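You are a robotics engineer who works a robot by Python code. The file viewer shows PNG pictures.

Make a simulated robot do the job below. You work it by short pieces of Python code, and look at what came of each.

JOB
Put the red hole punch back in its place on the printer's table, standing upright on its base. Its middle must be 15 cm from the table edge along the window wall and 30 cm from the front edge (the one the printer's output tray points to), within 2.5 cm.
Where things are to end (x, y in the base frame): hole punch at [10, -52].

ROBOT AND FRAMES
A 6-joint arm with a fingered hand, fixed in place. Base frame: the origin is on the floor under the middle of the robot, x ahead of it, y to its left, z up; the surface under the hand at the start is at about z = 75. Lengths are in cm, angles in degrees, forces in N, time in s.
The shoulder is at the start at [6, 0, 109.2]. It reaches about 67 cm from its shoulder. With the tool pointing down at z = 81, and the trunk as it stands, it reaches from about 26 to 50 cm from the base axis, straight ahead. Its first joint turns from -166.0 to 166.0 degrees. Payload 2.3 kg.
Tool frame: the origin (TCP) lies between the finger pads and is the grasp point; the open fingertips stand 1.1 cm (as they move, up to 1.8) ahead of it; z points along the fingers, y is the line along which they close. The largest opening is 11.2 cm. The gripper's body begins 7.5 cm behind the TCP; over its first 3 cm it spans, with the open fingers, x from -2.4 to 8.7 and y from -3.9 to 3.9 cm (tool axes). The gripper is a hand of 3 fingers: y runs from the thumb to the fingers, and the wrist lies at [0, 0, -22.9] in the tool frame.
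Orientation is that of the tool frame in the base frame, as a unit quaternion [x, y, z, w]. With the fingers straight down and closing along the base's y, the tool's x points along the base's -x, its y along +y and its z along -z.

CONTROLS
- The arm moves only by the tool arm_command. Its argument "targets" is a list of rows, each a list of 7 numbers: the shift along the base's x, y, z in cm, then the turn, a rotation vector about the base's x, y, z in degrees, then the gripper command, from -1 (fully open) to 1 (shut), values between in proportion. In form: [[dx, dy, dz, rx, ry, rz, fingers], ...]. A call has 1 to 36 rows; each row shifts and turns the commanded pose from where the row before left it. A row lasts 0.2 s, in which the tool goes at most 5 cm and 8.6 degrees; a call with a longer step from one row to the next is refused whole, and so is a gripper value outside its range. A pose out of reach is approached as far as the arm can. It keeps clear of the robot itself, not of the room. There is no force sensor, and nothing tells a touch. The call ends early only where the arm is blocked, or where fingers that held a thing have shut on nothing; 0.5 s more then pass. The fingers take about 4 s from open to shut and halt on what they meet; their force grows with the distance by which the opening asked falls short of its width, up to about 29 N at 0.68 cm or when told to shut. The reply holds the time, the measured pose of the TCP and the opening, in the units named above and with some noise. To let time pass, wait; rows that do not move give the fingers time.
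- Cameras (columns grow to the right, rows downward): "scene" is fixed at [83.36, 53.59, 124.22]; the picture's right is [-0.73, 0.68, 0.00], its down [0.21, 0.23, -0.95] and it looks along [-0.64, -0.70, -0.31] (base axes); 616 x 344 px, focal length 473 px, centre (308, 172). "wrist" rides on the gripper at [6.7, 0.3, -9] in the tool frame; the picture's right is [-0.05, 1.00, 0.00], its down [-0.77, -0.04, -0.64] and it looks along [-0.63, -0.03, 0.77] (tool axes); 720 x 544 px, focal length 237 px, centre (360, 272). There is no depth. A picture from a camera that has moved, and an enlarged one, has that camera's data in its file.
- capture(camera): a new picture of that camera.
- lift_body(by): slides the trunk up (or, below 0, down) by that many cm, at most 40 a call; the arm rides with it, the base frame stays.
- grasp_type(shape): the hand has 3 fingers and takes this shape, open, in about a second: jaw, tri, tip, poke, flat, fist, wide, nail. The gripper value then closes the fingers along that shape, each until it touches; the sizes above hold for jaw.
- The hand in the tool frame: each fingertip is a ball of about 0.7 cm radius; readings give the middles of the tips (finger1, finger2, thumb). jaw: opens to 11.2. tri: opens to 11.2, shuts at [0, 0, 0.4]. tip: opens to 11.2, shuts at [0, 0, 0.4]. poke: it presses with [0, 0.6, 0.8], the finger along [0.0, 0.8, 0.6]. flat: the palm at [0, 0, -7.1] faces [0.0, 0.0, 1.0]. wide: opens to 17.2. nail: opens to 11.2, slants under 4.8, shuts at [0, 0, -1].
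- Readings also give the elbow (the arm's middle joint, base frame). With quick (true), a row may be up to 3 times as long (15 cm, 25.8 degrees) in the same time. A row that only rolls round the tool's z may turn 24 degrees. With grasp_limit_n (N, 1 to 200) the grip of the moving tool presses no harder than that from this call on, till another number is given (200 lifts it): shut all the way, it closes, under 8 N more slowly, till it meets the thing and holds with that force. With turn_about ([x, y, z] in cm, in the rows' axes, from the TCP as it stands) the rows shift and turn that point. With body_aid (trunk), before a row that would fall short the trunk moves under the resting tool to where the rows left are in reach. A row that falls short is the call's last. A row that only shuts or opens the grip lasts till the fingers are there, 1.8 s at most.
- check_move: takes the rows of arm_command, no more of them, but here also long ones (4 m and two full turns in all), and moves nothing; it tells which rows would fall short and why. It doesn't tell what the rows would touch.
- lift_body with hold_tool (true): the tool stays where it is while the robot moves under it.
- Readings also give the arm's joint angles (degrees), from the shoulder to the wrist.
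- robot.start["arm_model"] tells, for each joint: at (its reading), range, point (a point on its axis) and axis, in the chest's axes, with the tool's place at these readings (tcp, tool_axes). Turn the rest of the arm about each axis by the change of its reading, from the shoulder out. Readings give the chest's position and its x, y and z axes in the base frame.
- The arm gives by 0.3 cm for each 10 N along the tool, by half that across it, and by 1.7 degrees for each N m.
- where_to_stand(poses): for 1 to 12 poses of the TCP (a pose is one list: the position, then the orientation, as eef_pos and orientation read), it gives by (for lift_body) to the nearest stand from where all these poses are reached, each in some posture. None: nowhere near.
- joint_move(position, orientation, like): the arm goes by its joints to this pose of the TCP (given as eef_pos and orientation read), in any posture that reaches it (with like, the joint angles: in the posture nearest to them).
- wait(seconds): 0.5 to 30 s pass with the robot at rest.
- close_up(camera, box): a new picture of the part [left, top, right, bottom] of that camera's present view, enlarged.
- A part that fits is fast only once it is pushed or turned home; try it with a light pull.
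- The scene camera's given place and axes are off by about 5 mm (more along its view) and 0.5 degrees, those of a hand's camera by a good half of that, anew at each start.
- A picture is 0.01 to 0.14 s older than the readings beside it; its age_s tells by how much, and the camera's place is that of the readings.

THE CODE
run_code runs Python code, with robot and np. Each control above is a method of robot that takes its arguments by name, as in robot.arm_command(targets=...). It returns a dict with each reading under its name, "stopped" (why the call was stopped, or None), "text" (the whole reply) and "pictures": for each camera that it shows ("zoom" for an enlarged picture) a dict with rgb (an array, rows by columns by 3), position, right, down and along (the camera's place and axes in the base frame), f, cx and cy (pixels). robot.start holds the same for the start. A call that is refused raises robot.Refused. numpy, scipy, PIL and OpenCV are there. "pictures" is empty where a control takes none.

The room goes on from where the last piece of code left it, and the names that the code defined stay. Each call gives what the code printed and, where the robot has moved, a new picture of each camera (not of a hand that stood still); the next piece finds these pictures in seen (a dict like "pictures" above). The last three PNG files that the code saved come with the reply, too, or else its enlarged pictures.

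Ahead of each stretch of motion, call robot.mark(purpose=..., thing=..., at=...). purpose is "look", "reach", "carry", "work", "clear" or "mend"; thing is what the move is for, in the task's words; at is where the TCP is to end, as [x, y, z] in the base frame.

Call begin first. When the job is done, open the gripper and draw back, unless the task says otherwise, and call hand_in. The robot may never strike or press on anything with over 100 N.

Request:
begin()

```text
The code runs in /workdir/runs/start0.
time_s: 0.0
eef_pos: [20.04, -22.39, 105.28]
orientation: [0.002, 1.0, -0.002, 0.0]
finger_gap: 11.21
shape: jaw
fingertips: [[1.01, 6.2, 0.45], [-1.0, 6.16, 0.52], [0.05, -6.27, 0.42]]
joint angles: [57.5, 6.3, 0.0, 101.0, -25.3, 86.3, -172.5]
elbow: [8.84, -4.38, 131.62]
trunk travel left (down, up): [-44.7, 14.3]
chest position: [-0.06, 0.11, 109.13]
chest axes: [[1.0, -0.0004, 0.0009], [0.0004, 1.0, -0.0005], [-0.0009, 0.0005, 1.0]]
at 0 s; pictures: scene, wrist
```

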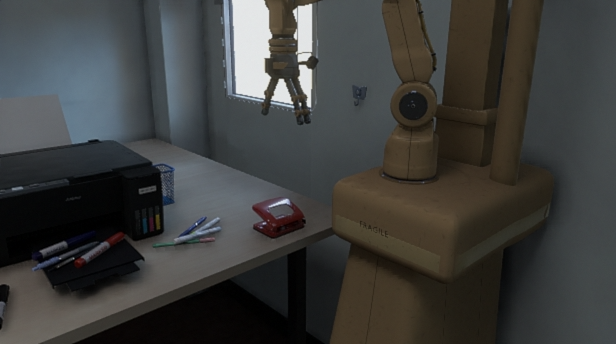

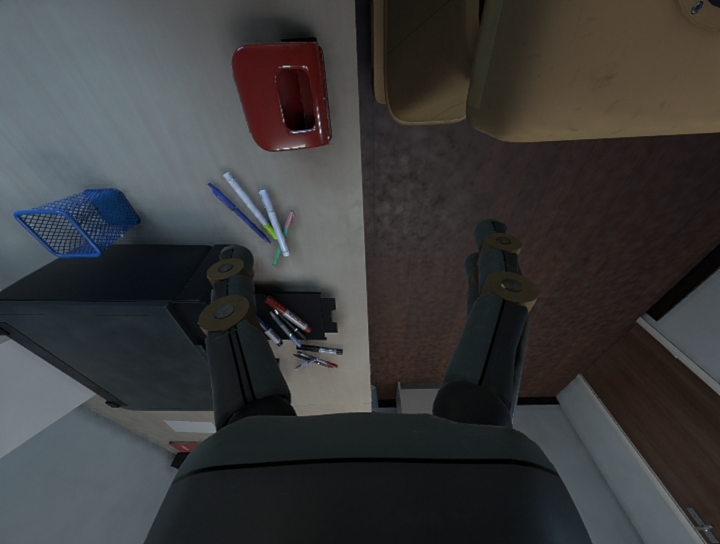

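```python
from PIL import Image
s=robot.start
print({k:v for k,v in s.items() if k not in('pictures','text')})
for c,p in s['pictures'].items():
    print(c,{k:v for k,v in p.items() if k!='rgb'})
z1=robot.close_up(camera='scene',box=[230,180,330,250])
print(z1['text'])
z2=robot.close_up(camera='wrist',box=[200,15,370,175])
z3=robot.close_up(camera='scene',box=[120,110,370,280])
for z in (z1,z2,z3):
    print({k:(v if k!='rgb' else v.shape) for k,v in z['pictures']['zoom'].items()})
```

```text
{'stopped': None, 'time_s': 0.0, 'eef_pos': [20.04, -22.39, 105.28], 'orientation': [0.002, 1.0, -0.002, 0.0], 'finger_gap': 11.21, 'shape': 'jaw', 'fingertips': [[1.01, 6.2, 0.45], [-1.0, 6.16, 0.52], [0.05, -6.27, 0.42]], 'joint angles': [57.5, 6.3, 0.0, 101.0, -25.3, 86.3, -172.5], 'elbow': [8.84, -4.38, 131.62], 'trunk travel left (down, up)': [-44.7, 14.3], 'chest position': [-0.06, 0.11, 109.13], 'chest axes': [[1.0, -0.0004, 0.0009], [0.0004, 1.0, -0.0005], [-0.0009, 0.0005, 1.0]], 'arm_model': {'at': [57.52, 6.25, 0.0, 101.02, -25.27, 86.32, -172.46], 'range': [[-164.0, 164.0], [-84.0, 118.0], [0.0, 0.0], [2.0, 147.0], [-164.0, 164.0], [-164.0, 164.0], [-172.0, 172.0]], 'point': [[6.09, -0.05, -14.12], [6.1, -0.06, 0.0], [6.51, -0.69, 6.83], [9.06, -4.69, 22.42], [13.0, -10.88, 23.27], [20.36, -22.45, 18.99], [20.35, -22.46, 11.99]], 'axis': [[-0.0009, 0.0005, -1.0], [0.8436, 0.537, -0.0005], [0.0, 0.0, 0.0], [0.8436, 0.537, -0.0005], [0.5125, -0.8054, -0.2979], [0.8576, 0.1105, -0.5022], [-0.0022, -0.0019, -1.0]], 'slides': [False, False, False, False, False, False, False], 'tcp': [20.32, -22.49, -3.88], 'tool_axes': [[-1.0, 0.0026, 0.0022], [0.0026, 1.0, -0.0019], [-0.0022, -0.0019, -1.0]]}}
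scene {'position': array([ 83.36,  53.59, 124.22]), 'right': array([-0.735,  0.678,  0.   ]), 'down': array([ 0.2108,  0.2285, -0.9504]), 'along': array([-0.6444, -0.6986, -0.3109]), 'f': 472.6, 'cx': 308.0, 'cy': 172.0, 'age_s': 0.09}
wrist {'position': array([ 13.33, -21.99, 114.41]), 'right': array([ 0.0495,  0.9988, -0.0027]), 'down': array([ 0.7719, -0.0366,  0.6347]), 'along': array([ 0.6339, -0.0336, -0.7727]), 'f': 236.8, 'cx': 360.0, 'cy': 272.0, 'age_s': 0.106}
4.91 times; it has an f, cx and cy of its own
{'position': array([ 83.36,  53.59, 124.22]), 'right': array([-0.735,  0.678,  0.   ]), 'down': array([ 0.2108,  0.2285, -0.9504]), 'along': array([-0.6444, -0.6986, -0.3109]), 'f': 2322.3, 'cx': 445.6, 'cy': -39.3, 'age_s': 0.09, 'rgb': (344, 616, 3)}
{'position': array([ 13.33, -21.99, 114.41]), 'right': array([ 0.0495,  0.9988, -0.0027]), 'down': array([ 0.7719, -0.0366,  0.6347]), 'along': array([ 0.6339, -0.0336, -0.7727]), 'f': 805.1, 'cx': 615.0, 'cy': 873.8, 'age_s': 0.106, 'rgb': (544, 720, 3)}
{'position': array([ 83.36,  53.59, 124.22]), 'right': array([-0.735,  0.678,  0.   ]), 'down': array([ 0.2108,  0.2285, -0.9504]), 'along': array([-0.6444, -0.6986, -0.3109]), 'f': 956.3, 'cx': 435.5, 'cy': 125.5, 'age_s': 0.09, 'rgb': (344, 616, 3)}
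at 0 s; pictures: 002_zoom.png, 003_zoom.png, 004_zoom.png
```

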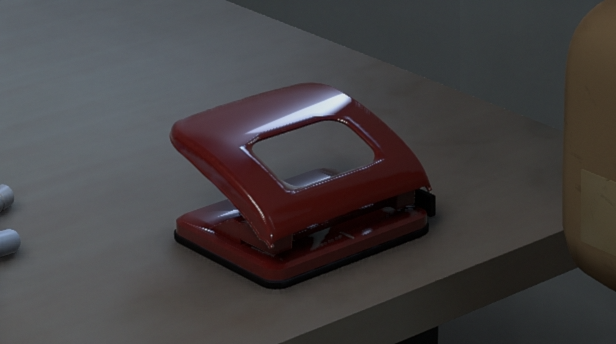

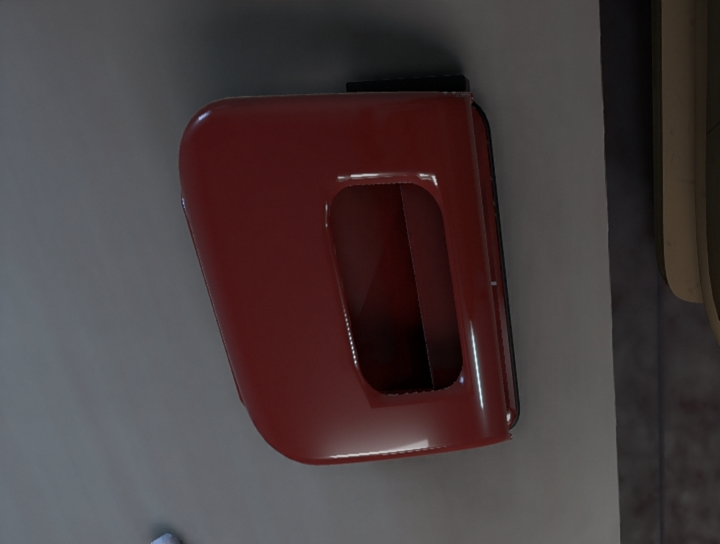

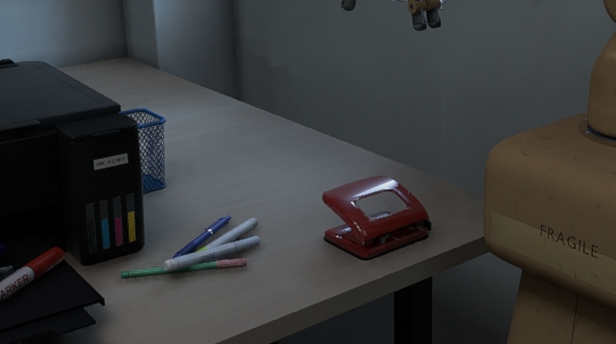

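```python
S0=s['pictures']['scene'];W0=s['pictures']['wrist']
Z1=z1['pictures']['zoom'];Z2=z2['pictures']['zoom'];Z3=z3['pictures']['zoom']
def ray(p,u,v):
    d=np.array(p['along'])+np.array(p['right'])*(u-p['cx'])/p['f']+np.array(p['down'])*(v-p['cy'])/p['f']
    return np.array(p['position']),d/np.linalg.norm(d)
def onz(p,u,v,z=75):
    o,d=ray(p,u,v);return o+d*(z-o[2])/d[2]
def proj(p,X):
    q=np.array(X)-p['position'];a=q@p['along']
    return np.array([p['cx']+p['f']*(q@p['right'])/a,p['cy']+p['f']*(q@p['down'])/a])
def tri(*obs):
    A=np.zeros((3,3));b=np.zeros(3);L=[]
    for p,u,v in obs:
        o,d=ray(p,u,v);M=np.eye(3)-np.outer(d,d);A+=M;b+=M@o;L.append((M,o))
    X=np.linalg.solve(A,b);return X,[np.linalg.norm(M@(X-o)) for M,o in L]
np.set_printoptions(precision=2,suppress=True)
print('front edge wrist',[onz(W0,u,v) for u,v in[(356,0),(360,120),(365,250),(371,400)]])
print('front edge scene',[onz(Z3,u,v) for u,v in[(484,235),(200,337)]], [onz(Z1,u,v) for u,v in[(563,231),(290,340)]])
print('window edge scene',[onz(Z3,u,v) for u,v in[(484,197),(130,58),(300,124)]],[onz(Z1,u,v) for u,v in[(563,131),(228,0)]])
print('base bottom scene',[onz(Z1,u,v) for u,v in[(175,240),(275,289),(429,233)]])
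print('base wrist',[onz(Z2,u,v,75.5) for u,v in[(490,115),(520,420)]])
print('hinge corner', tri((Z1,272,247),(Z2,511,438)), tri((Z1,430,188),(Z2,471,95)))
print('lever corner', tri((Z1,173,130),(Z2,268,440)), tri((Z1,318,84),(Z2,192,115)))
print('basket',[onz(W0,u,v) for u,v in[(120,190),(141,221)]],onz(Z3,165,188))
print('pens',[onz(W0,u,v,75.5) for u,v in[(225,173),(209,183),(262,190),(292,211)]],[onz(Z3,u,v,75.5) for u,v in[(255,222),(230,218),(259,241),(246,263)]])
def sv(p,name,k=2,g=0.6):
    a=(255*(p['rgb']/255.)**g).astype(np.uint8)
    Image.fromarray(a).resize((a.shape[1]*k,a.shape[0]*k),Image.LANCZOS).save(name)
z4=robot.close_up(camera='scene',box=[230,189,330,245]);Z4=z4['pictures']['zoom']
sv(Z4,'a.png');sv(Z2,'b.png');sv(W0,'c.png')
```

```text
front edge wrist [array([  6.68, -22.21,  75.  ]), array([ 17.95, -22.33,  75.  ]), array([ 40.02, -22.42,  75.  ]), array([109.94, -22.63,  75.  ])]
front edge scene [array([  6.25, -21.23,  75.  ]), array([ 43.99, -23.39,  75.  ])] [array([  6.64, -20.88,  75.  ]), array([ 24.15, -21.03,  75.  ])]
window edge scene [array([ -2.45, -29.8 ,  75.  ]), array([  -2.33, -134.42,   75.  ]), array([ -2.64, -72.88,  75.  ])] [array([ -2.78, -30.16,  75.  ]), array([ -2.74, -60.55,  75.  ])]
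base bottom scene [array([ 21.62, -33.24,  75.  ]), array([ 21.39, -25.57,  75.  ]), array([ 11.75, -25.27,  75.  ])]
base wrist [array([ 10.45, -26.37,  75.5 ]), array([ 19.97, -26.49,  75.5 ])]
hinge corner (array([ 20.48, -26.86,  76.45]), [np.float64(0.017741274148592136), np.float64(0.017741274148582224)]) (array([ 10.07, -26.9 ,  76.42]), [np.float64(0.0950544620501726), np.float64(0.0950544620501906)])
lever corner (array([ 19.52, -35.94,  79.5 ]), [np.float64(0.02847331156707451), np.float64(0.02847331156707425)]) (array([ 10.38, -35.33,  79.76]), [np.float64(0.11254773594180745), np.float64(0.11254773594181025)])
basket [array([ 25.93, -63.13,  75.  ]), array([ 31.66, -63.25,  75.  ])] [ 27.58 -61.93  75.  ]
pens [array([ 23.95, -44.05,  75.5 ]), array([ 25.36, -47.3 ,  75.5 ]), array([ 26.91, -39.03,  75.5 ]), array([ 30.84, -34.93,  75.5 ])] [array([ 25.35, -42.64,  75.5 ]), array([ 26.99, -45.85,  75.5 ]), array([ 28.05, -37.53,  75.5 ]), array([ 32.37, -33.51,  75.5 ])]
at 0 s; pictures: a.png, b.png, c.png
```

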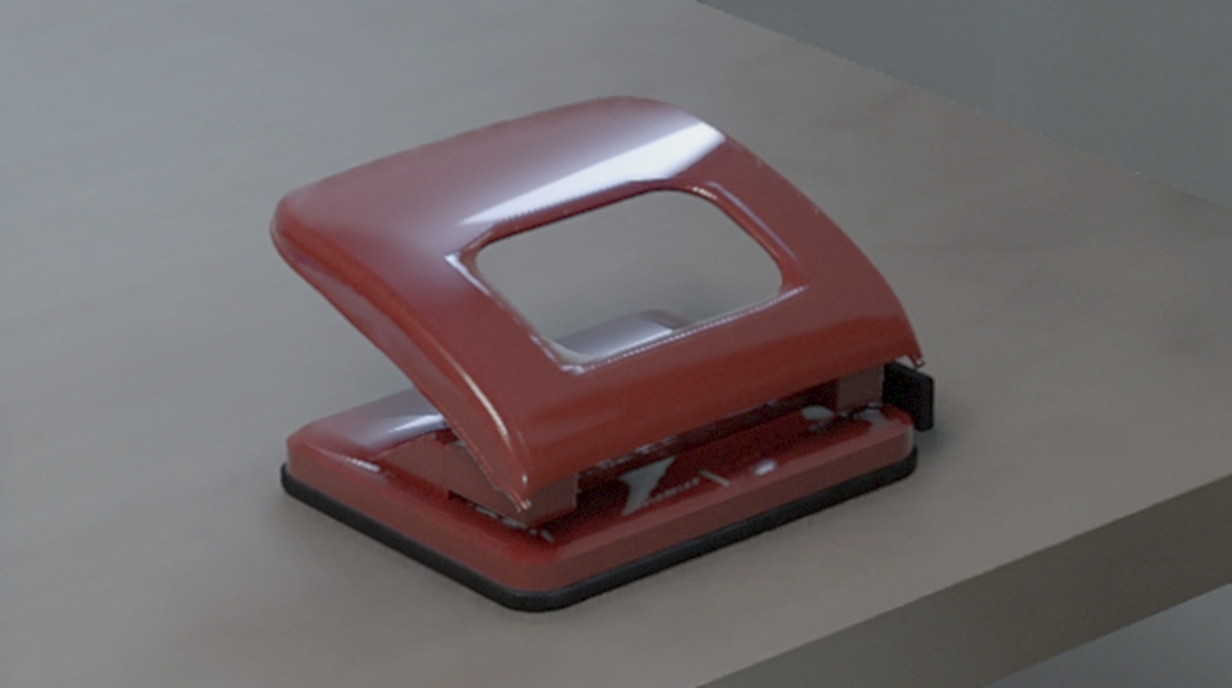

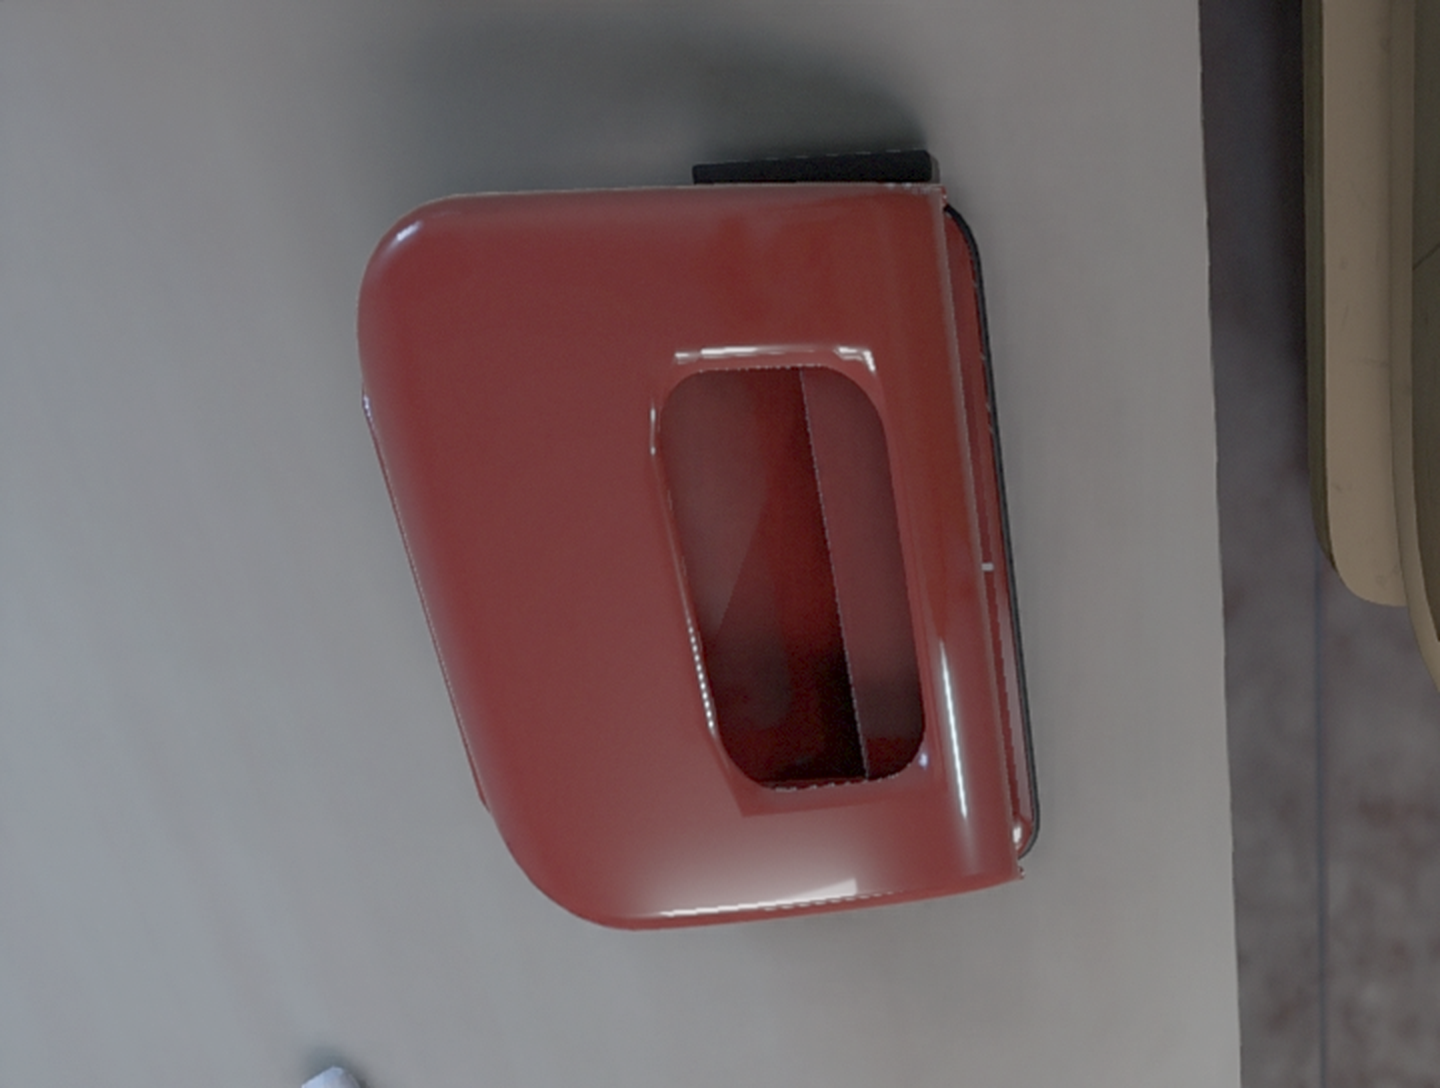

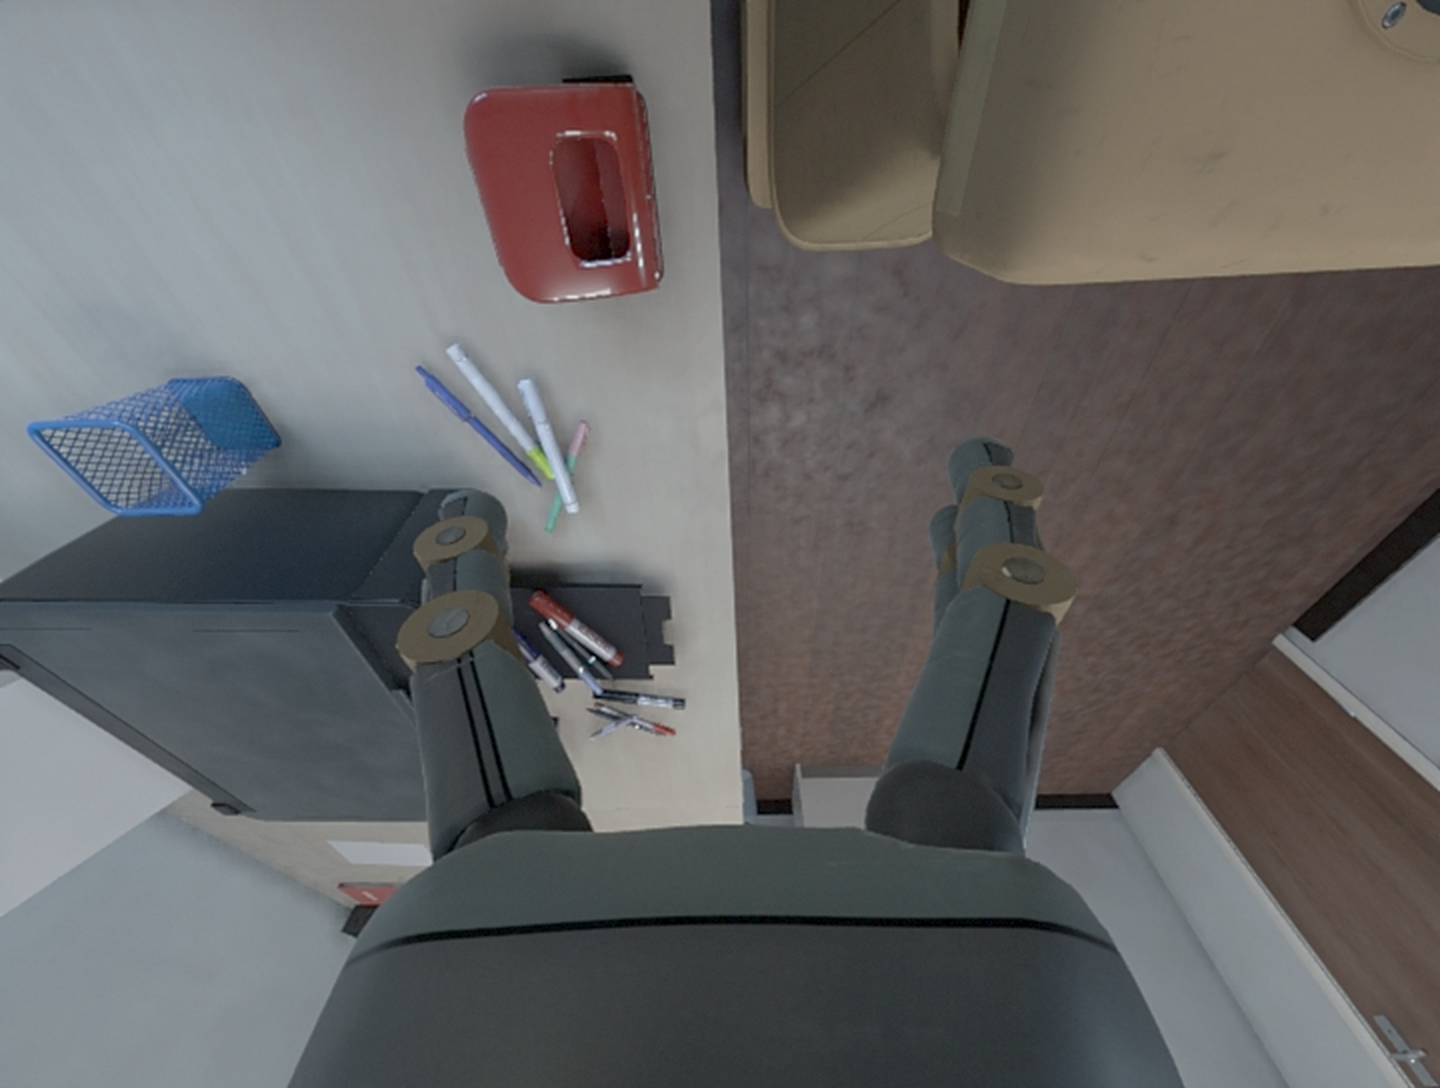

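```python
z5=robot.close_up(camera='scene',box=[235,45,345,130]);Z5=z5['pictures']['zoom']
sv(Z5,'a.png')
z6=robot.close_up(camera='scene',box=[248,194,312,240]);Z6=z6['pictures']['zoom']
sv(Z6,'b.png',2,0.5)
print(Z5['f'],Z5['cx'],Z5['cy'],Z6['f'],Z6['cx'],Z6['cy'])
from scipy.spatial.transform import Rotation as R
R0=R.from_quat(s['orientation']);P0=np.array(s['eef_pos'])
for t in s['fingertips']+[[0,0,0],[0,0,-7.1]]:
    X=P0+R0.apply(t);print(X,proj(Z5,X)*2,proj(W0,X)*2)
```

```text
1912.5 380.8 514.0 3534.0 517.4 -164.5
[ 19.05 -16.19 104.81] [759.81 588.82] [986.32 461.56]
[ 21.06 -16.24 104.74] [698.98 602.38] [959.26 529.2 ]
[ 19.96 -28.66 104.89] [425.35 522.68] [466.56 516.69]
[ 20.04 -22.39 105.28] [570.9  540.78] [718.21 518.87]
[ 20.04 -22.36 112.38] [567.3  265.31] [717.28 860.94]
at 0 s; pictures: a.png, b.png
```

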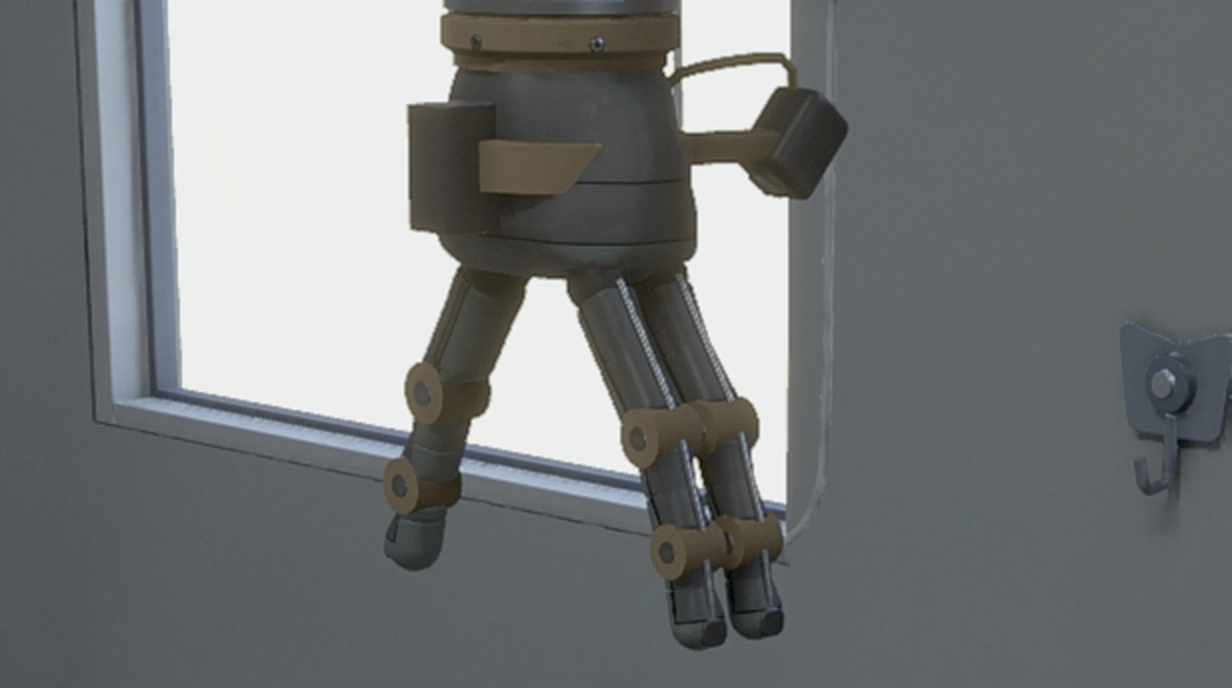

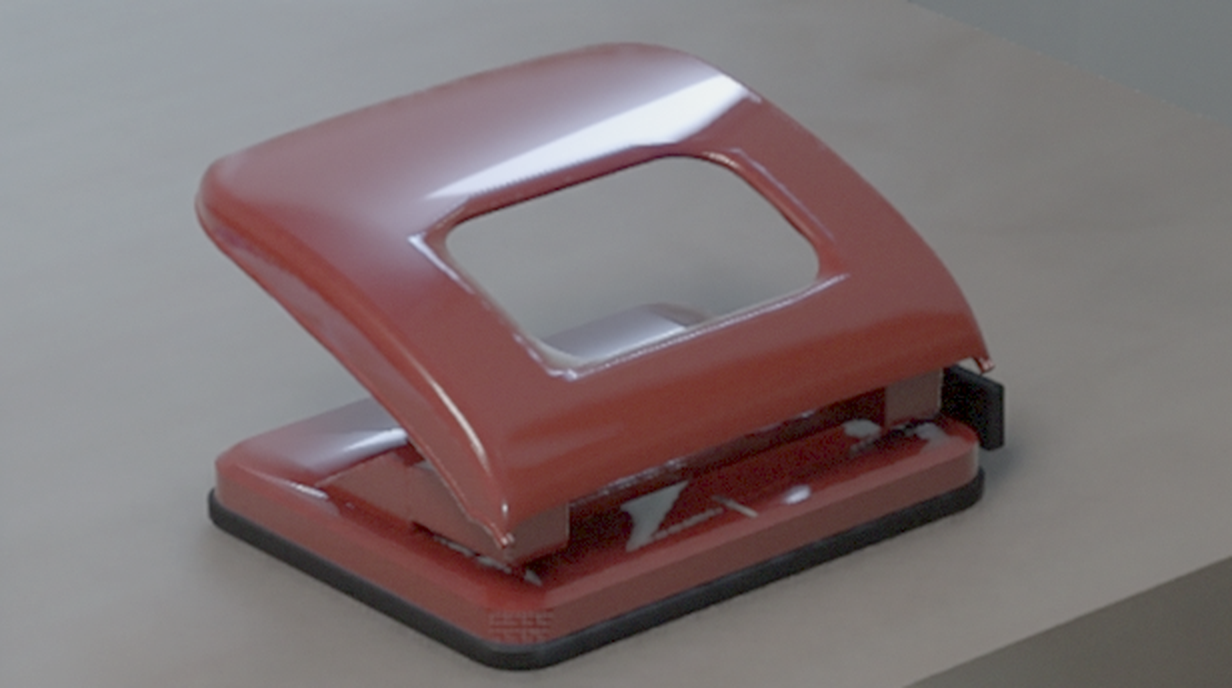

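```python
def corr(p):
    q=dict(p);q['cx']=p['cx']-5/3825*p['f'];q['cy']=p['cy']+20/3825*p['f'];return q
C5,C6=corr(Z5),corr(Z6)
def onx(p,u,v,x):
    o,d=ray(p,u,v);return o+d*(x-o[0])/d[0]
print('finger2 joints',[R0.inv().apply(onx(C5,u/2,v/2,x)-P0) for u,v,x in[(597,285,21.06),(638,438,22.0),(667,552,21.9),(697,622,21.06)]])
print('thumb joints',[R0.inv().apply(onx(C5,u/2,v/2,x)-P0) for u,v,x in[(494,275,20),(421,393,21.0),(400,486,20.9),(414,541,19.96)]])
print('hinge corners',tri((C6,507/2,543/2),(Z2,1022/2,877/2)),tri((C6,990/2,365/2),(Z2,943/2,187/2)))
print('mark',tri((C6,752/2,516/2),(Z2,992/2,567/2)))
print('guide',tri((C6,1000/2,385/2),(Z2,932/2,152/2)))
print('window corners',tri((C6,412/2,238/2),(Z2,745/2,814/2)))
print('base bottom',[onz(C6,u/2,v/2) for u,v in[(215,525),(480,660),(560,662),(975,505)]])
print('flange lower edge',[onx(C6,u/2,v/2,x) for u,v,x in[(500,540,20.4),(440,465,20.35),(380,395,20.3),(300,315,20.2),(215,240,20.0)]])
print('flange upper edge',[onx(C6,u/2,v/2,x) for u,v,x in[(500,490,20.2),(470,430,20.15),(420,365,20.1),(330,280,20.0),(230,210,19.8)]])
for z in (83,90,95): print('chest edge',z,[onz(W0,u,v,z) for u,v in[(467,125),(484,0),(510,141),(719,132)]])
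am=s['arm_model'];AT=np.array(am['at']);PT=np.array(am['point']);AX=np.array(am['axis'])
TA=np.array(am['tool_axes']).T
def fk(q,zc=109.13):
    p=np.array(am['tcp']);M=TA.copy()
    for i in range(6,-1,-1):
        if i==2: continue
        r=R.from_rotvec(AX[i]/np.linalg.norm(AX[i])*np.radians(q[i]-AT[i]))
        p=PT[i]+r.apply(p-PT[i]);M=r.as_matrix()@M
    return p+np.array([-0.06,0.11,zc]),R.from_matrix(M)
from scipy.optimize import least_squares
def ik(P,Q,q0,zc):
    idx=[0,1,3,4,5,6]
    def f(x):
        q=np.zeros(7);q[idx]=x;p,r=fk(q,zc)
        return np.r_[p-P,20*(r*Q.inv()).as_rotvec()]
    o=least_squares(f,np.array(q0)[idx]);q=np.zeros(7);q[idx]=o.x
    return q,np.linalg.norm(o.fun)
Rd=R.from_quat([0,1,0,0])
def ori(t,yaw=0): return R.from_euler('z',yaw,degrees=True)*R.from_euler('x',-t,degrees=True)*R.from_euler('z',-90,degrees=True)*Rd
print(ori(28).as_matrix())
for t in (25,30):
  for dz in (0,-10,-16):
    print('tilt',t,'dz',dz)
    Q=ori(t);G=np.array([15.2,-30.7,79]);pre=G-8*Q.apply([0,0,1]);D=np.array([10,-51.8,79])
    way=[(P0+[0,0,dz],R0),(pre,Q),(G,Q),(G+[0,0,4],Q),((G+D)/2+[0,0,4],Q),(D+[0,0,4],Q),(D,Q)]
    q=AT.copy()
    for (a,ra),(b,rb) in zip(way,way[1:]):
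        for u in np.linspace(0,1,11)[1:]:
            q,e=ik(a+(b-a)*u,R.from_rotvec((rb*ra.inv()).as_rotvec()*u)*ra,q,109.13+dz)
        print('  ',b,q.round(0),round(e,2))
    if dz==0: print(robot.where_to_stand(poses=[list(p)+list(r.as_quat()) for p,r in way[1:]])['text'])
```

```text
finger2 joints [array([-1.01,  2.57, -7.43]), array([-1.94,  5.17, -4.04]), array([-1.84,  6.11, -1.34]), array([-0.99,  6.27,  0.5 ])]
thumb joints [array([ 0.03, -2.82, -7.1 ]), array([-0.98, -4.74, -3.92]), array([-0.88, -5.89, -1.29]), array([ 0.05, -6.56,  0.42])]
hinge corners (array([ 20.36, -26.77,  77.08]), [np.float64(0.0034154019872252362), np.float64(0.0034154019872212884)]) (array([ 10.04, -26.74,  77.1 ]), [np.float64(0.022491838428357468), np.float64(0.022491838428354765)])
mark (array([ 15.23, -26.81,  75.93]), [np.float64(0.022592151266151016), np.float64(0.022592151266150547)])
guide (array([  9.58, -26.95,  76.53]), [np.float64(0.052922636725127904), np.float64(0.052922636725116504)])
window corners (array([ 18.49, -31.39,  80.33]), [np.float64(0.04001357405357893), np.float64(0.04001357405358371)])
base bottom [array([ 20.69, -34.14,  75.  ]), array([ 20.64, -27.17,  75.  ]), array([ 19.76, -26.25,  75.  ]), array([ 10.91, -26.19,  75.  ])]
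flange lower edge [array([ 20.4 , -26.89,  77.1 ]), array([ 20.35, -28.45,  77.86]), array([ 20.3 , -30.03,  78.54]), array([ 20.2 , -32.24,  79.21]), array([ 20.  , -34.79,  79.7 ])]
flange upper edge [array([ 20.2 , -27.11,  77.83]), array([ 20.15, -27.9 ,  78.58]), array([ 20.1 , -29.22,  79.27]), array([ 20.  , -31.67,  79.95]), array([ 19.8 , -34.62,  80.23])]
chest edge 83 [array([ 18.09, -10.14,  83.  ]), array([  8.59, -10.88,  83.  ]), array([19.98, -4.71, 83.  ]), array([20.22, 18.97, 83.  ])]
chest edge 90 [array([ 17.03, -12.78,  90.  ]), array([  9.65, -13.36,  90.  ]), array([18.5 , -8.56, 90.  ]), array([18.68,  9.84, 90.  ])]
chest edge 95 [array([ 16.27, -14.67,  95.  ]), array([ 10.4 , -15.13,  95.  ]), array([ 17.44, -11.31,  95.  ]), array([17.59,  3.32, 95.  ])]
[[-0.    1.    0.  ]
 [ 0.88  0.   -0.47]
 [-0.47 -0.   -0.88]]
tilt 25 dz 0
   [ 15.2  -27.32  86.25] [  63.   30.    0.  142. -147.   21.   73.] 0.0
   [ 15.2 -30.7  79. ] [  66.   52.    0.  128. -164.   29.   83.] 0.0
   [ 15.2 -30.7  83. ] [  66.   41.    0.  131. -154.   22.   76.] 0.0
   [ 12.6  -41.25  83.  ] [ 78.  52.   0. 101. -58.   7. -25.] 0.0
   [ 10.  -51.8  83. ] [ 85.  74.   0.  47. -14.  39. -92.] 0.0
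   [ 10.  -51.8  79. ] [ 85.  83.   0.  40. -14.  37. -91.] 0.0
by: None
tilt 25 dz -10
   [ 15.2  -27.32  86.25] [ 63.   4.   0. 138. -42.  22. -36.] 0.0
   [ 15.2 -30.7  79. ] [  66.   26.    0.  133. -107.   12.   33.] 0.0
   [ 15.2 -30.7  83. ] [ 67.  17.   0. 132. -54.  15. -23.] 0.0
   [ 12.6  -41.25  83.  ] [ 78.  34.   0. 101. -20.  25. -73.] 0.0
   [ 10.  -51.8  83. ] [ 85.  61.   0.  48. -17.  54. -97.] 0.0
   [ 10.  -51.8  79. ] [ 85.  65.   0.  50. -16.  46. -94.] 0.0
tilt 25 dz -16
   [ 15.2  -27.32  86.25] [ 63.  -6.   0. 129. -30.  41. -59.] 0.0
   [ 15.2 -30.7  79. ] [ 67.  13.   0. 131. -40.  19. -39.] 0.0
   [ 15.2 -30.7  83. ] [ 67.   6.   0. 126. -30.  31. -57.] 0.0
   [ 12.6  -41.25  83.  ] [ 78.  26.   0.  96. -19.  39. -82.] 0.0
   [ 10.  -51.8  83. ] [  85.   58.    0.   36.  -22.   71. -103.] 0.0
   [ 10.  -51.8  79. ] [ 85.  59.   0.  46. -19.  59. -99.] 0.0
tilt 30 dz 0
   [ 15.2  -26.7   85.93] [  59.   32.    0.  147. -158.   35.   81.] 0.0
   [ 15.2 -30.7  79. ] [  65.   54.    0.  131. -168.   40.   84.] 0.0
   [ 15.2 -30.7  83. ] [  65.   43.    0.  135. -162.   33.   80.] 0.0
   [ 12.6  -41.25  83.  ] [  78.   51.    0.  106. -141.   11.   57.] 0.0
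   [ 10.  -51.8  83. ] [ 84.  70.   0.  60. -14.  23. -83.] 0.0
   [ 10.  -51.8  79. ] [ 84.  78.   0.  54. -14.  21. -82.] 0.0
by: -10.0
tilt 30 dz -10
   [ 15.2  -26.7   85.93] [ 59.   2.   0. 145. -72.  19.  -1.] 0.0
   [ 15.2 -30.7  79. ] [  65.   26.    0.  138. -138.   20.   62.] 0.0
   [ 15.2 -30.7  83. ] [ 65.  16.   0. 137. -97.  14.  22.] 0.0
   [ 12.6  -41.25  83.  ] [ 78.  32.   0. 108. -33.  14. -54.] 0.0
   [ 10.  -51.8  83. ] [ 84.  55.   0.  62. -15.  38. -91.] 0.0
   [ 10.  -51.8  79. ] [ 84.  60.   0.  63. -14.  31. -88.] 0.0
tilt 30 dz -16
   [ 15.2  -26.7   85.93] [ 59.  -9.   0. 137. -40.  35. -44.] 0.0
   [ 15.2 -30.7  79. ] [ 65.  11.   0. 136. -72.  15.  -4.] 0.0
   [ 15.2 -30.7  83. ] [ 65.   4.   0. 132. -43.  24. -39.] 0.0
   [ 12.6  -41.25  83.  ] [ 78.  23.   0. 103. -22.  29. -73.] 0.0
   [ 10.  -51.8  83. ] [ 84.  50.   0.  55. -18.  52. -96.] 0.0
   [ 10.  -51.8  79. ] [ 84.  53.   0.  61. -16.  42. -92.] 0.0
at 0 s; pictures: scene, wrist
```

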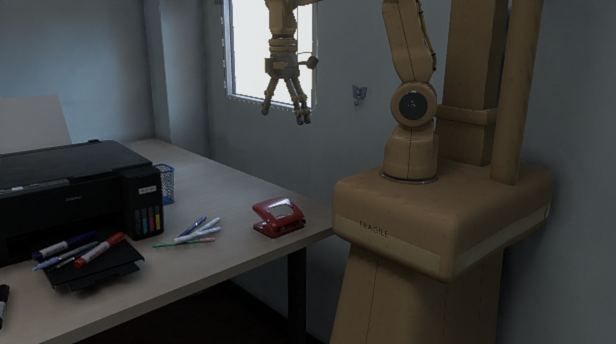

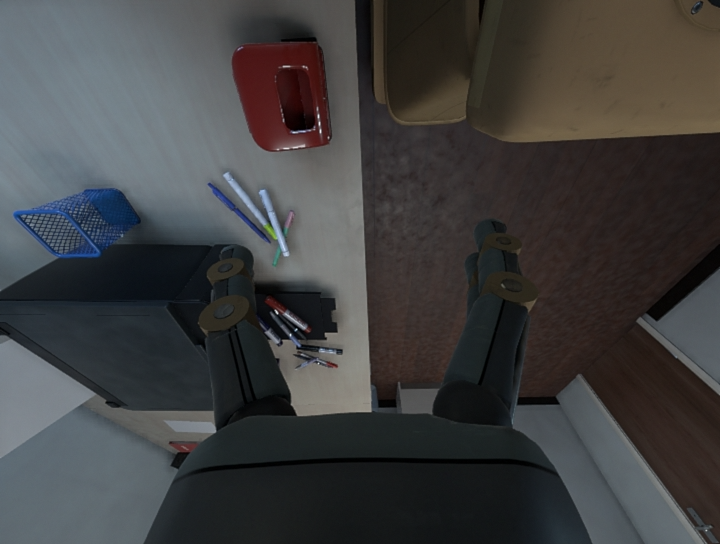

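```python
Q=ori(25);ZT=Q.apply([0,0,1])
G=np.array([15.2,-30.5,78.65]);pre=G-7*ZT
def rows_to(Pa,Ra,Pb,Rb,n,ga,gb,ease=True):
    u=np.linspace(0,1,n+1)
    if ease: u=0.5*u+0.5*(3*u**2-2*u**3)
    rv=(Rb*Ra.inv()).as_rotvec(degrees=True)
    return [list(map(float,np.r_[(Pb-Pa)*(b-a),rv*(b-a),ga+(gb-ga)*b])) for a,b in zip(u,u[1:])]
robot.mark(purpose='reach',thing='red hole punch',at=G.tolist())
r=robot.grasp_type(shape='wide');print(r['text'])
r=robot.lift_body(by=-16);print(r['text'])
rows=rows_to(np.array(r['eef_pos']),R.from_quat(r['orientation']),pre,Q,15,-1,-0.55)
c=robot.check_move(targets=rows);print(c['text'],{k:v for k,v in c.items() if k not in('text','pictures')})
```

```text
time_s: 0.9
eef_pos: [20.03, -22.39, 105.31]
orientation: [0.001, 1.0, -0.002, 0.0]
finger_gap: 17.11
shape: wide
fingertips: [[1.07, 9.33, -1.8], [-0.96, 9.32, -1.86], [0.06, -9.27, -1.91]]
joint angles: [57.6, 6.2, 0.0, 101.0, -25.2, 86.3, -172.5]
elbow: [8.84, -4.38, 131.62]
trunk travel left (down, up): [-44.7, 14.3]
chest position: [-0.06, 0.11, 109.13]
chest axes: [[1.0, 0.0001, 0.0009], [-0.0001, 1.0, -0.0005], [-0.0009, 0.0005, 1.0]]
time_s: 3.2
eef_pos: [20.06, -22.62, 89.36]
orientation: [0.002, 1.0, -0.002, 0.0]
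finger_gap: 17.19
shape: wide
fingertips: [[1.04, 9.27, -1.73], [-1.01, 9.23, -1.73], [0.06, -9.27, -1.91]]
joint angles: [57.6, 6.1, 0.0, 100.8, -25.4, 86.7, -172.7]
elbow: [8.95, -4.34, 115.52]
trunk travel left (down, up): [-28.7, 30.3]
chest position: [-0.12, -0.05, 93.07]
chest axes: [[1.0, 0.0, 0.0009], [0.0, 1.0, -0.0006], [-0.0009, 0.0006, 1.0]]
every row is in reach
fingertips at the last pose, as now bent (base frame): [[24.6, -25.7, 86.1], [24.6, -27.5, 86.9], [6.0, -26.6, 86.7]] {'stopped': None, 'every row is in reach': '', 'fingertips at the last pose, as now bent (base frame)': [[24.6, -25.7, 86.1], [24.6, -27.5, 86.9], [6.0, -26.6, 86.7]]}
at 3 s; pictures: scene, wrist
```

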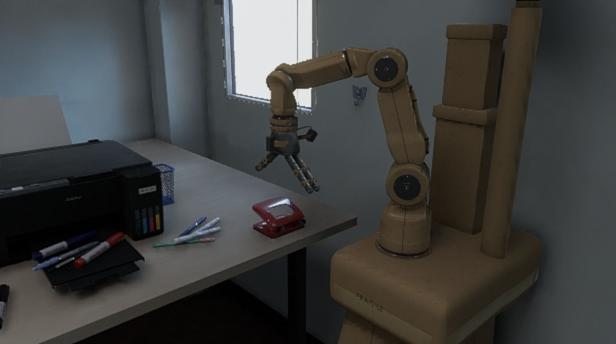

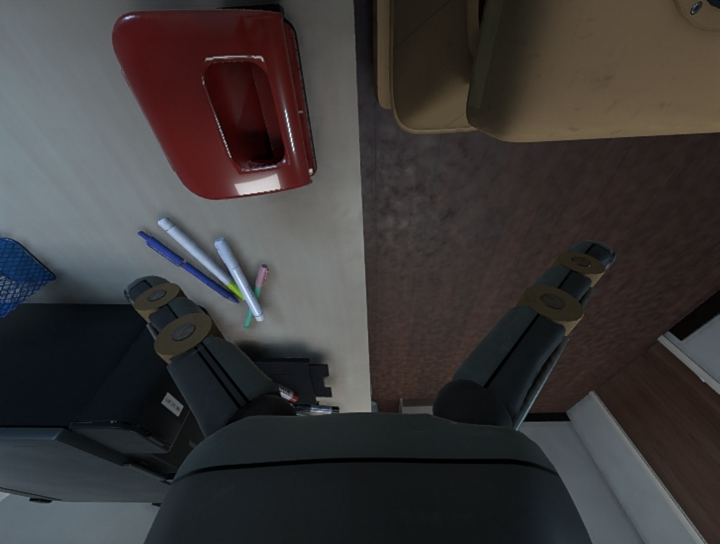

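```python
W1=seen['wrist'];S1=seen['scene']
r=robot.arm_command(targets=rows);print(r['text'])
W2=robot.capture(camera='wrist')['pictures']['wrist']
sv(W2,'a.png')
Z7=robot.close_up(camera='scene',box=[215,150,375,245])['pictures']['zoom'];sv(Z7,'b.png')
for X in([20.36,-26.77,77.08],[10.04,-26.74,77.1],[15.23,-26.81,75.93]): print(proj(W2,X)*2,proj(W1,X))
```

```text
time_s: 7.1
eef_pos: [15.29, -27.33, 84.94]
orientation: [0.691, 0.689, -0.152, 0.154]
finger_gap: 13.21
shape: wide
fingertips: [[1.02, 7.43, -0.19], [-1.03, 7.41, -0.14], [0.01, -7.33, -0.25]]
joint angles: [62.2, -3.7, 0.0, 131.5, -31.2, 36.8, -55.0]
elbow: [6.79, -1.32, 116.42]
joints allow a turn about the tool's z of: [220.0, -110.0]
trunk travel left (down, up): [-28.7, 30.3]
chest position: [-0.09, 0.04, 93.17]
chest axes: [[1.0, 0.0, 0.001], [0.0, 1.0, -0.0007], [-0.001, 0.0007, 1.0]]
[883.99 275.74] [311.5  182.38]
[538.41 294.83] [281.4   11.08]
[710.07 262.08] [301.61 111.4 ]
at 7 s; pictures: scene, wrist, a.png, b.png
```

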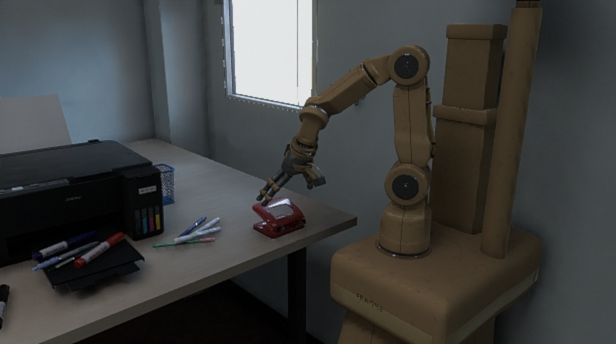

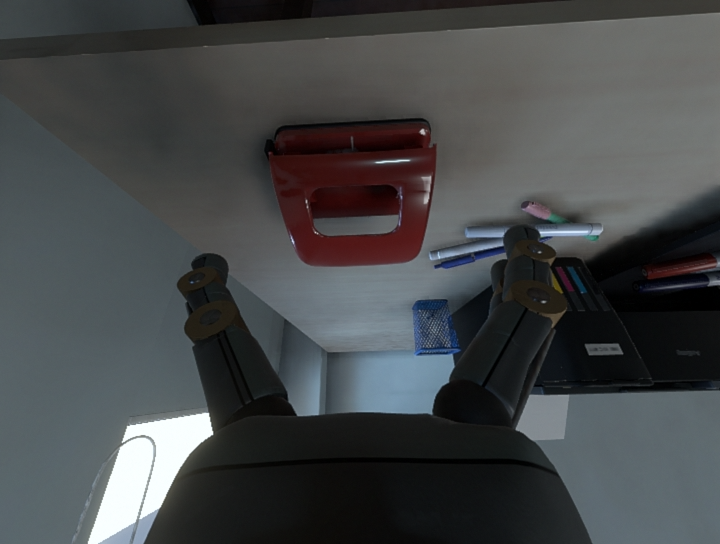

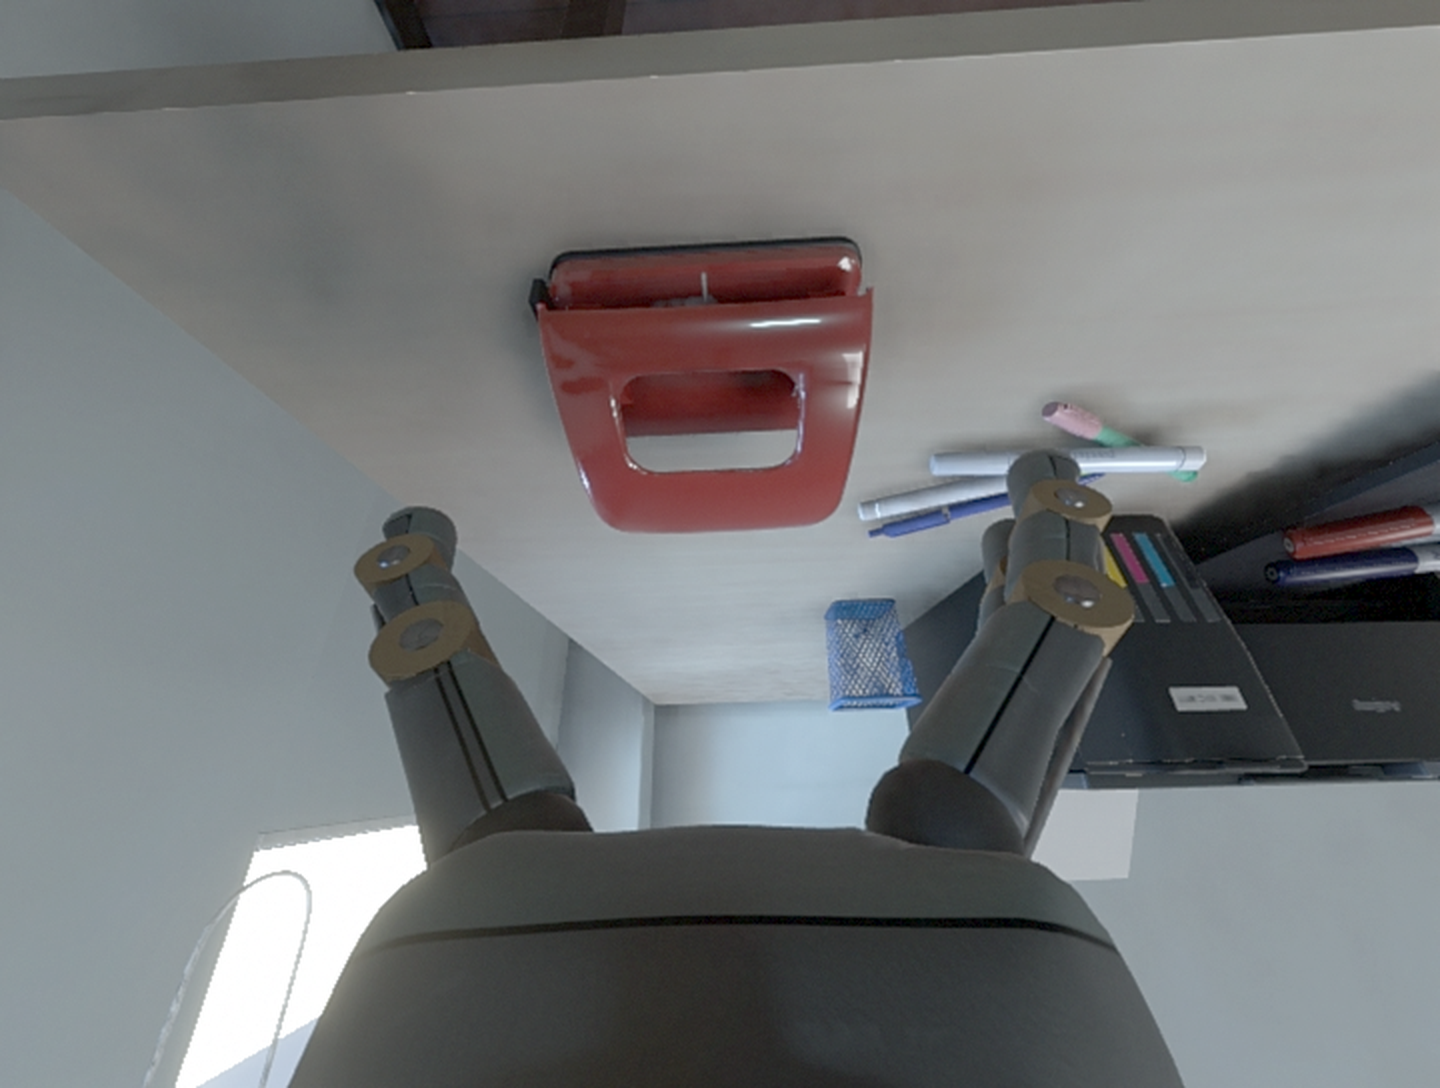

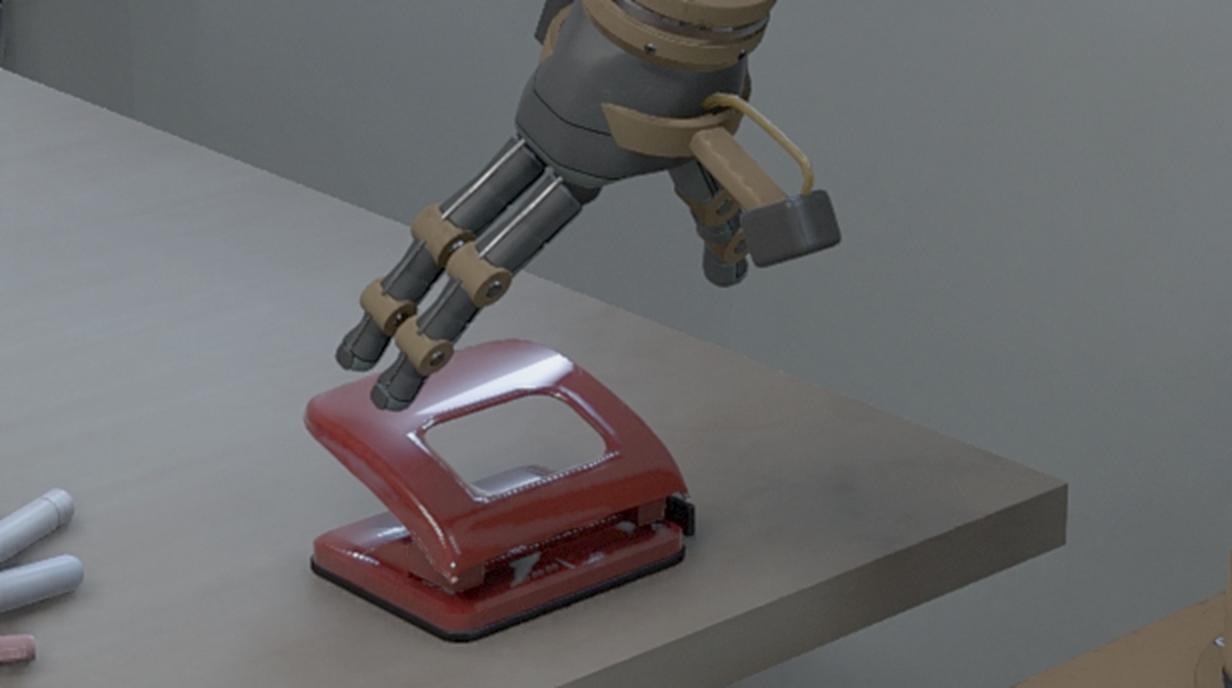

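```python
Zw=robot.close_up(camera='wrist',box=[240,105,465,275])['pictures']['zoom'];sv(Zw,'a.png')
a=(255*(W1['rgb'][0:220,90:340]/255.)**0.6).astype(np.uint8);Image.fromarray(a).resize((1250,1100),Image.BICUBIC).save('b.png')
print(tri((W2,871/2,289/2),(W1,311.5,182),(Z2,511,438.5)),tri((W2,540/2,305/2),(W1,282,11),(Z2,471.5,93.5)))
print(tri((W2,871/2,289/2),(C6,507/2,543/2)),tri((W2,540/2,305/2),(C6,990/2,365/2)))
print('mark',tri((W2,703/2,273/2),(Z2,496,283.5)),tri((W2,703/2,273/2),(C6,376,258)))
for z in(74.5,75):
  print('edges',[onz(W2,u/2,v/2,z) for u,v in[(0,120),(655,77),(1430,28),(10,192),(380,490),(655,704)]])
  print('base',[onz(W2,u/2,v/2,z) for u,v in[(575,250),(835,237),(640,436),(790,429)]])
  print('corner',onz(corr(Z7),1067/2,484/2,z))
```

```text
(array([ 20.08, -26.68,  77.72]), [np.float64(0.21074344221371108), np.float64(0.06935101985213736), np.float64(0.16365602186005826)]) (array([ 10.12, -26.65,  77.62]), [np.float64(0.07351230332068077), np.float64(0.05693794452119322), np.float64(0.05736813289766935)])
(array([ 20.09, -27.21,  76.91]), [np.float64(0.08496775057117167), np.float64(0.08496775057118905)]) (array([  9.85, -27.11,  76.95]), [np.float64(0.08579907609765093), np.float64(0.08579907609765111)])
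mark (array([ 15.1 , -26.69,  76.63]), [np.float64(0.08347502448183246), np.float64(0.08347502448183425)]) (array([ 14.95, -27.24,  75.73]), [np.float64(0.04847804380817422), np.float64(0.0484780438081874)])
edges [array([ -2.97, -22.86,  74.5 ]), array([ 14.12, -22.92,  74.5 ]), array([ 32.75, -23.02,  74.5 ]), array([ -5.02, -24.44,  74.5 ]), array([ -5.46, -40.62,  74.5 ]), array([  -5.93, -140.99,   74.5 ])]
base [array([ 10.75, -27.08,  74.5 ]), array([ 19.32, -27.16,  74.5 ]), array([ 11.  , -36.75,  74.5 ]), array([ 18.69, -36.75,  74.5 ])]
corner [ -4.9  -22.55  74.5 ]
edges [array([ -2.38, -22.68,  75.  ]), array([ 14.17, -22.74,  75.  ]), array([ 32.21, -22.84,  75.  ]), array([ -4.36, -24.21,  75.  ]), array([ -4.78, -39.88,  75.  ]), array([  -5.24, -137.04,   75.  ])]
base [array([ 10.91, -26.77,  75.  ]), array([ 19.2 , -26.84,  75.  ]), array([ 11.14, -36.13,  75.  ]), array([ 18.59, -36.13,  75.  ])]
corner [ -4.01 -21.79  75.  ]
at 7 s; pictures: a.png, b.png
```

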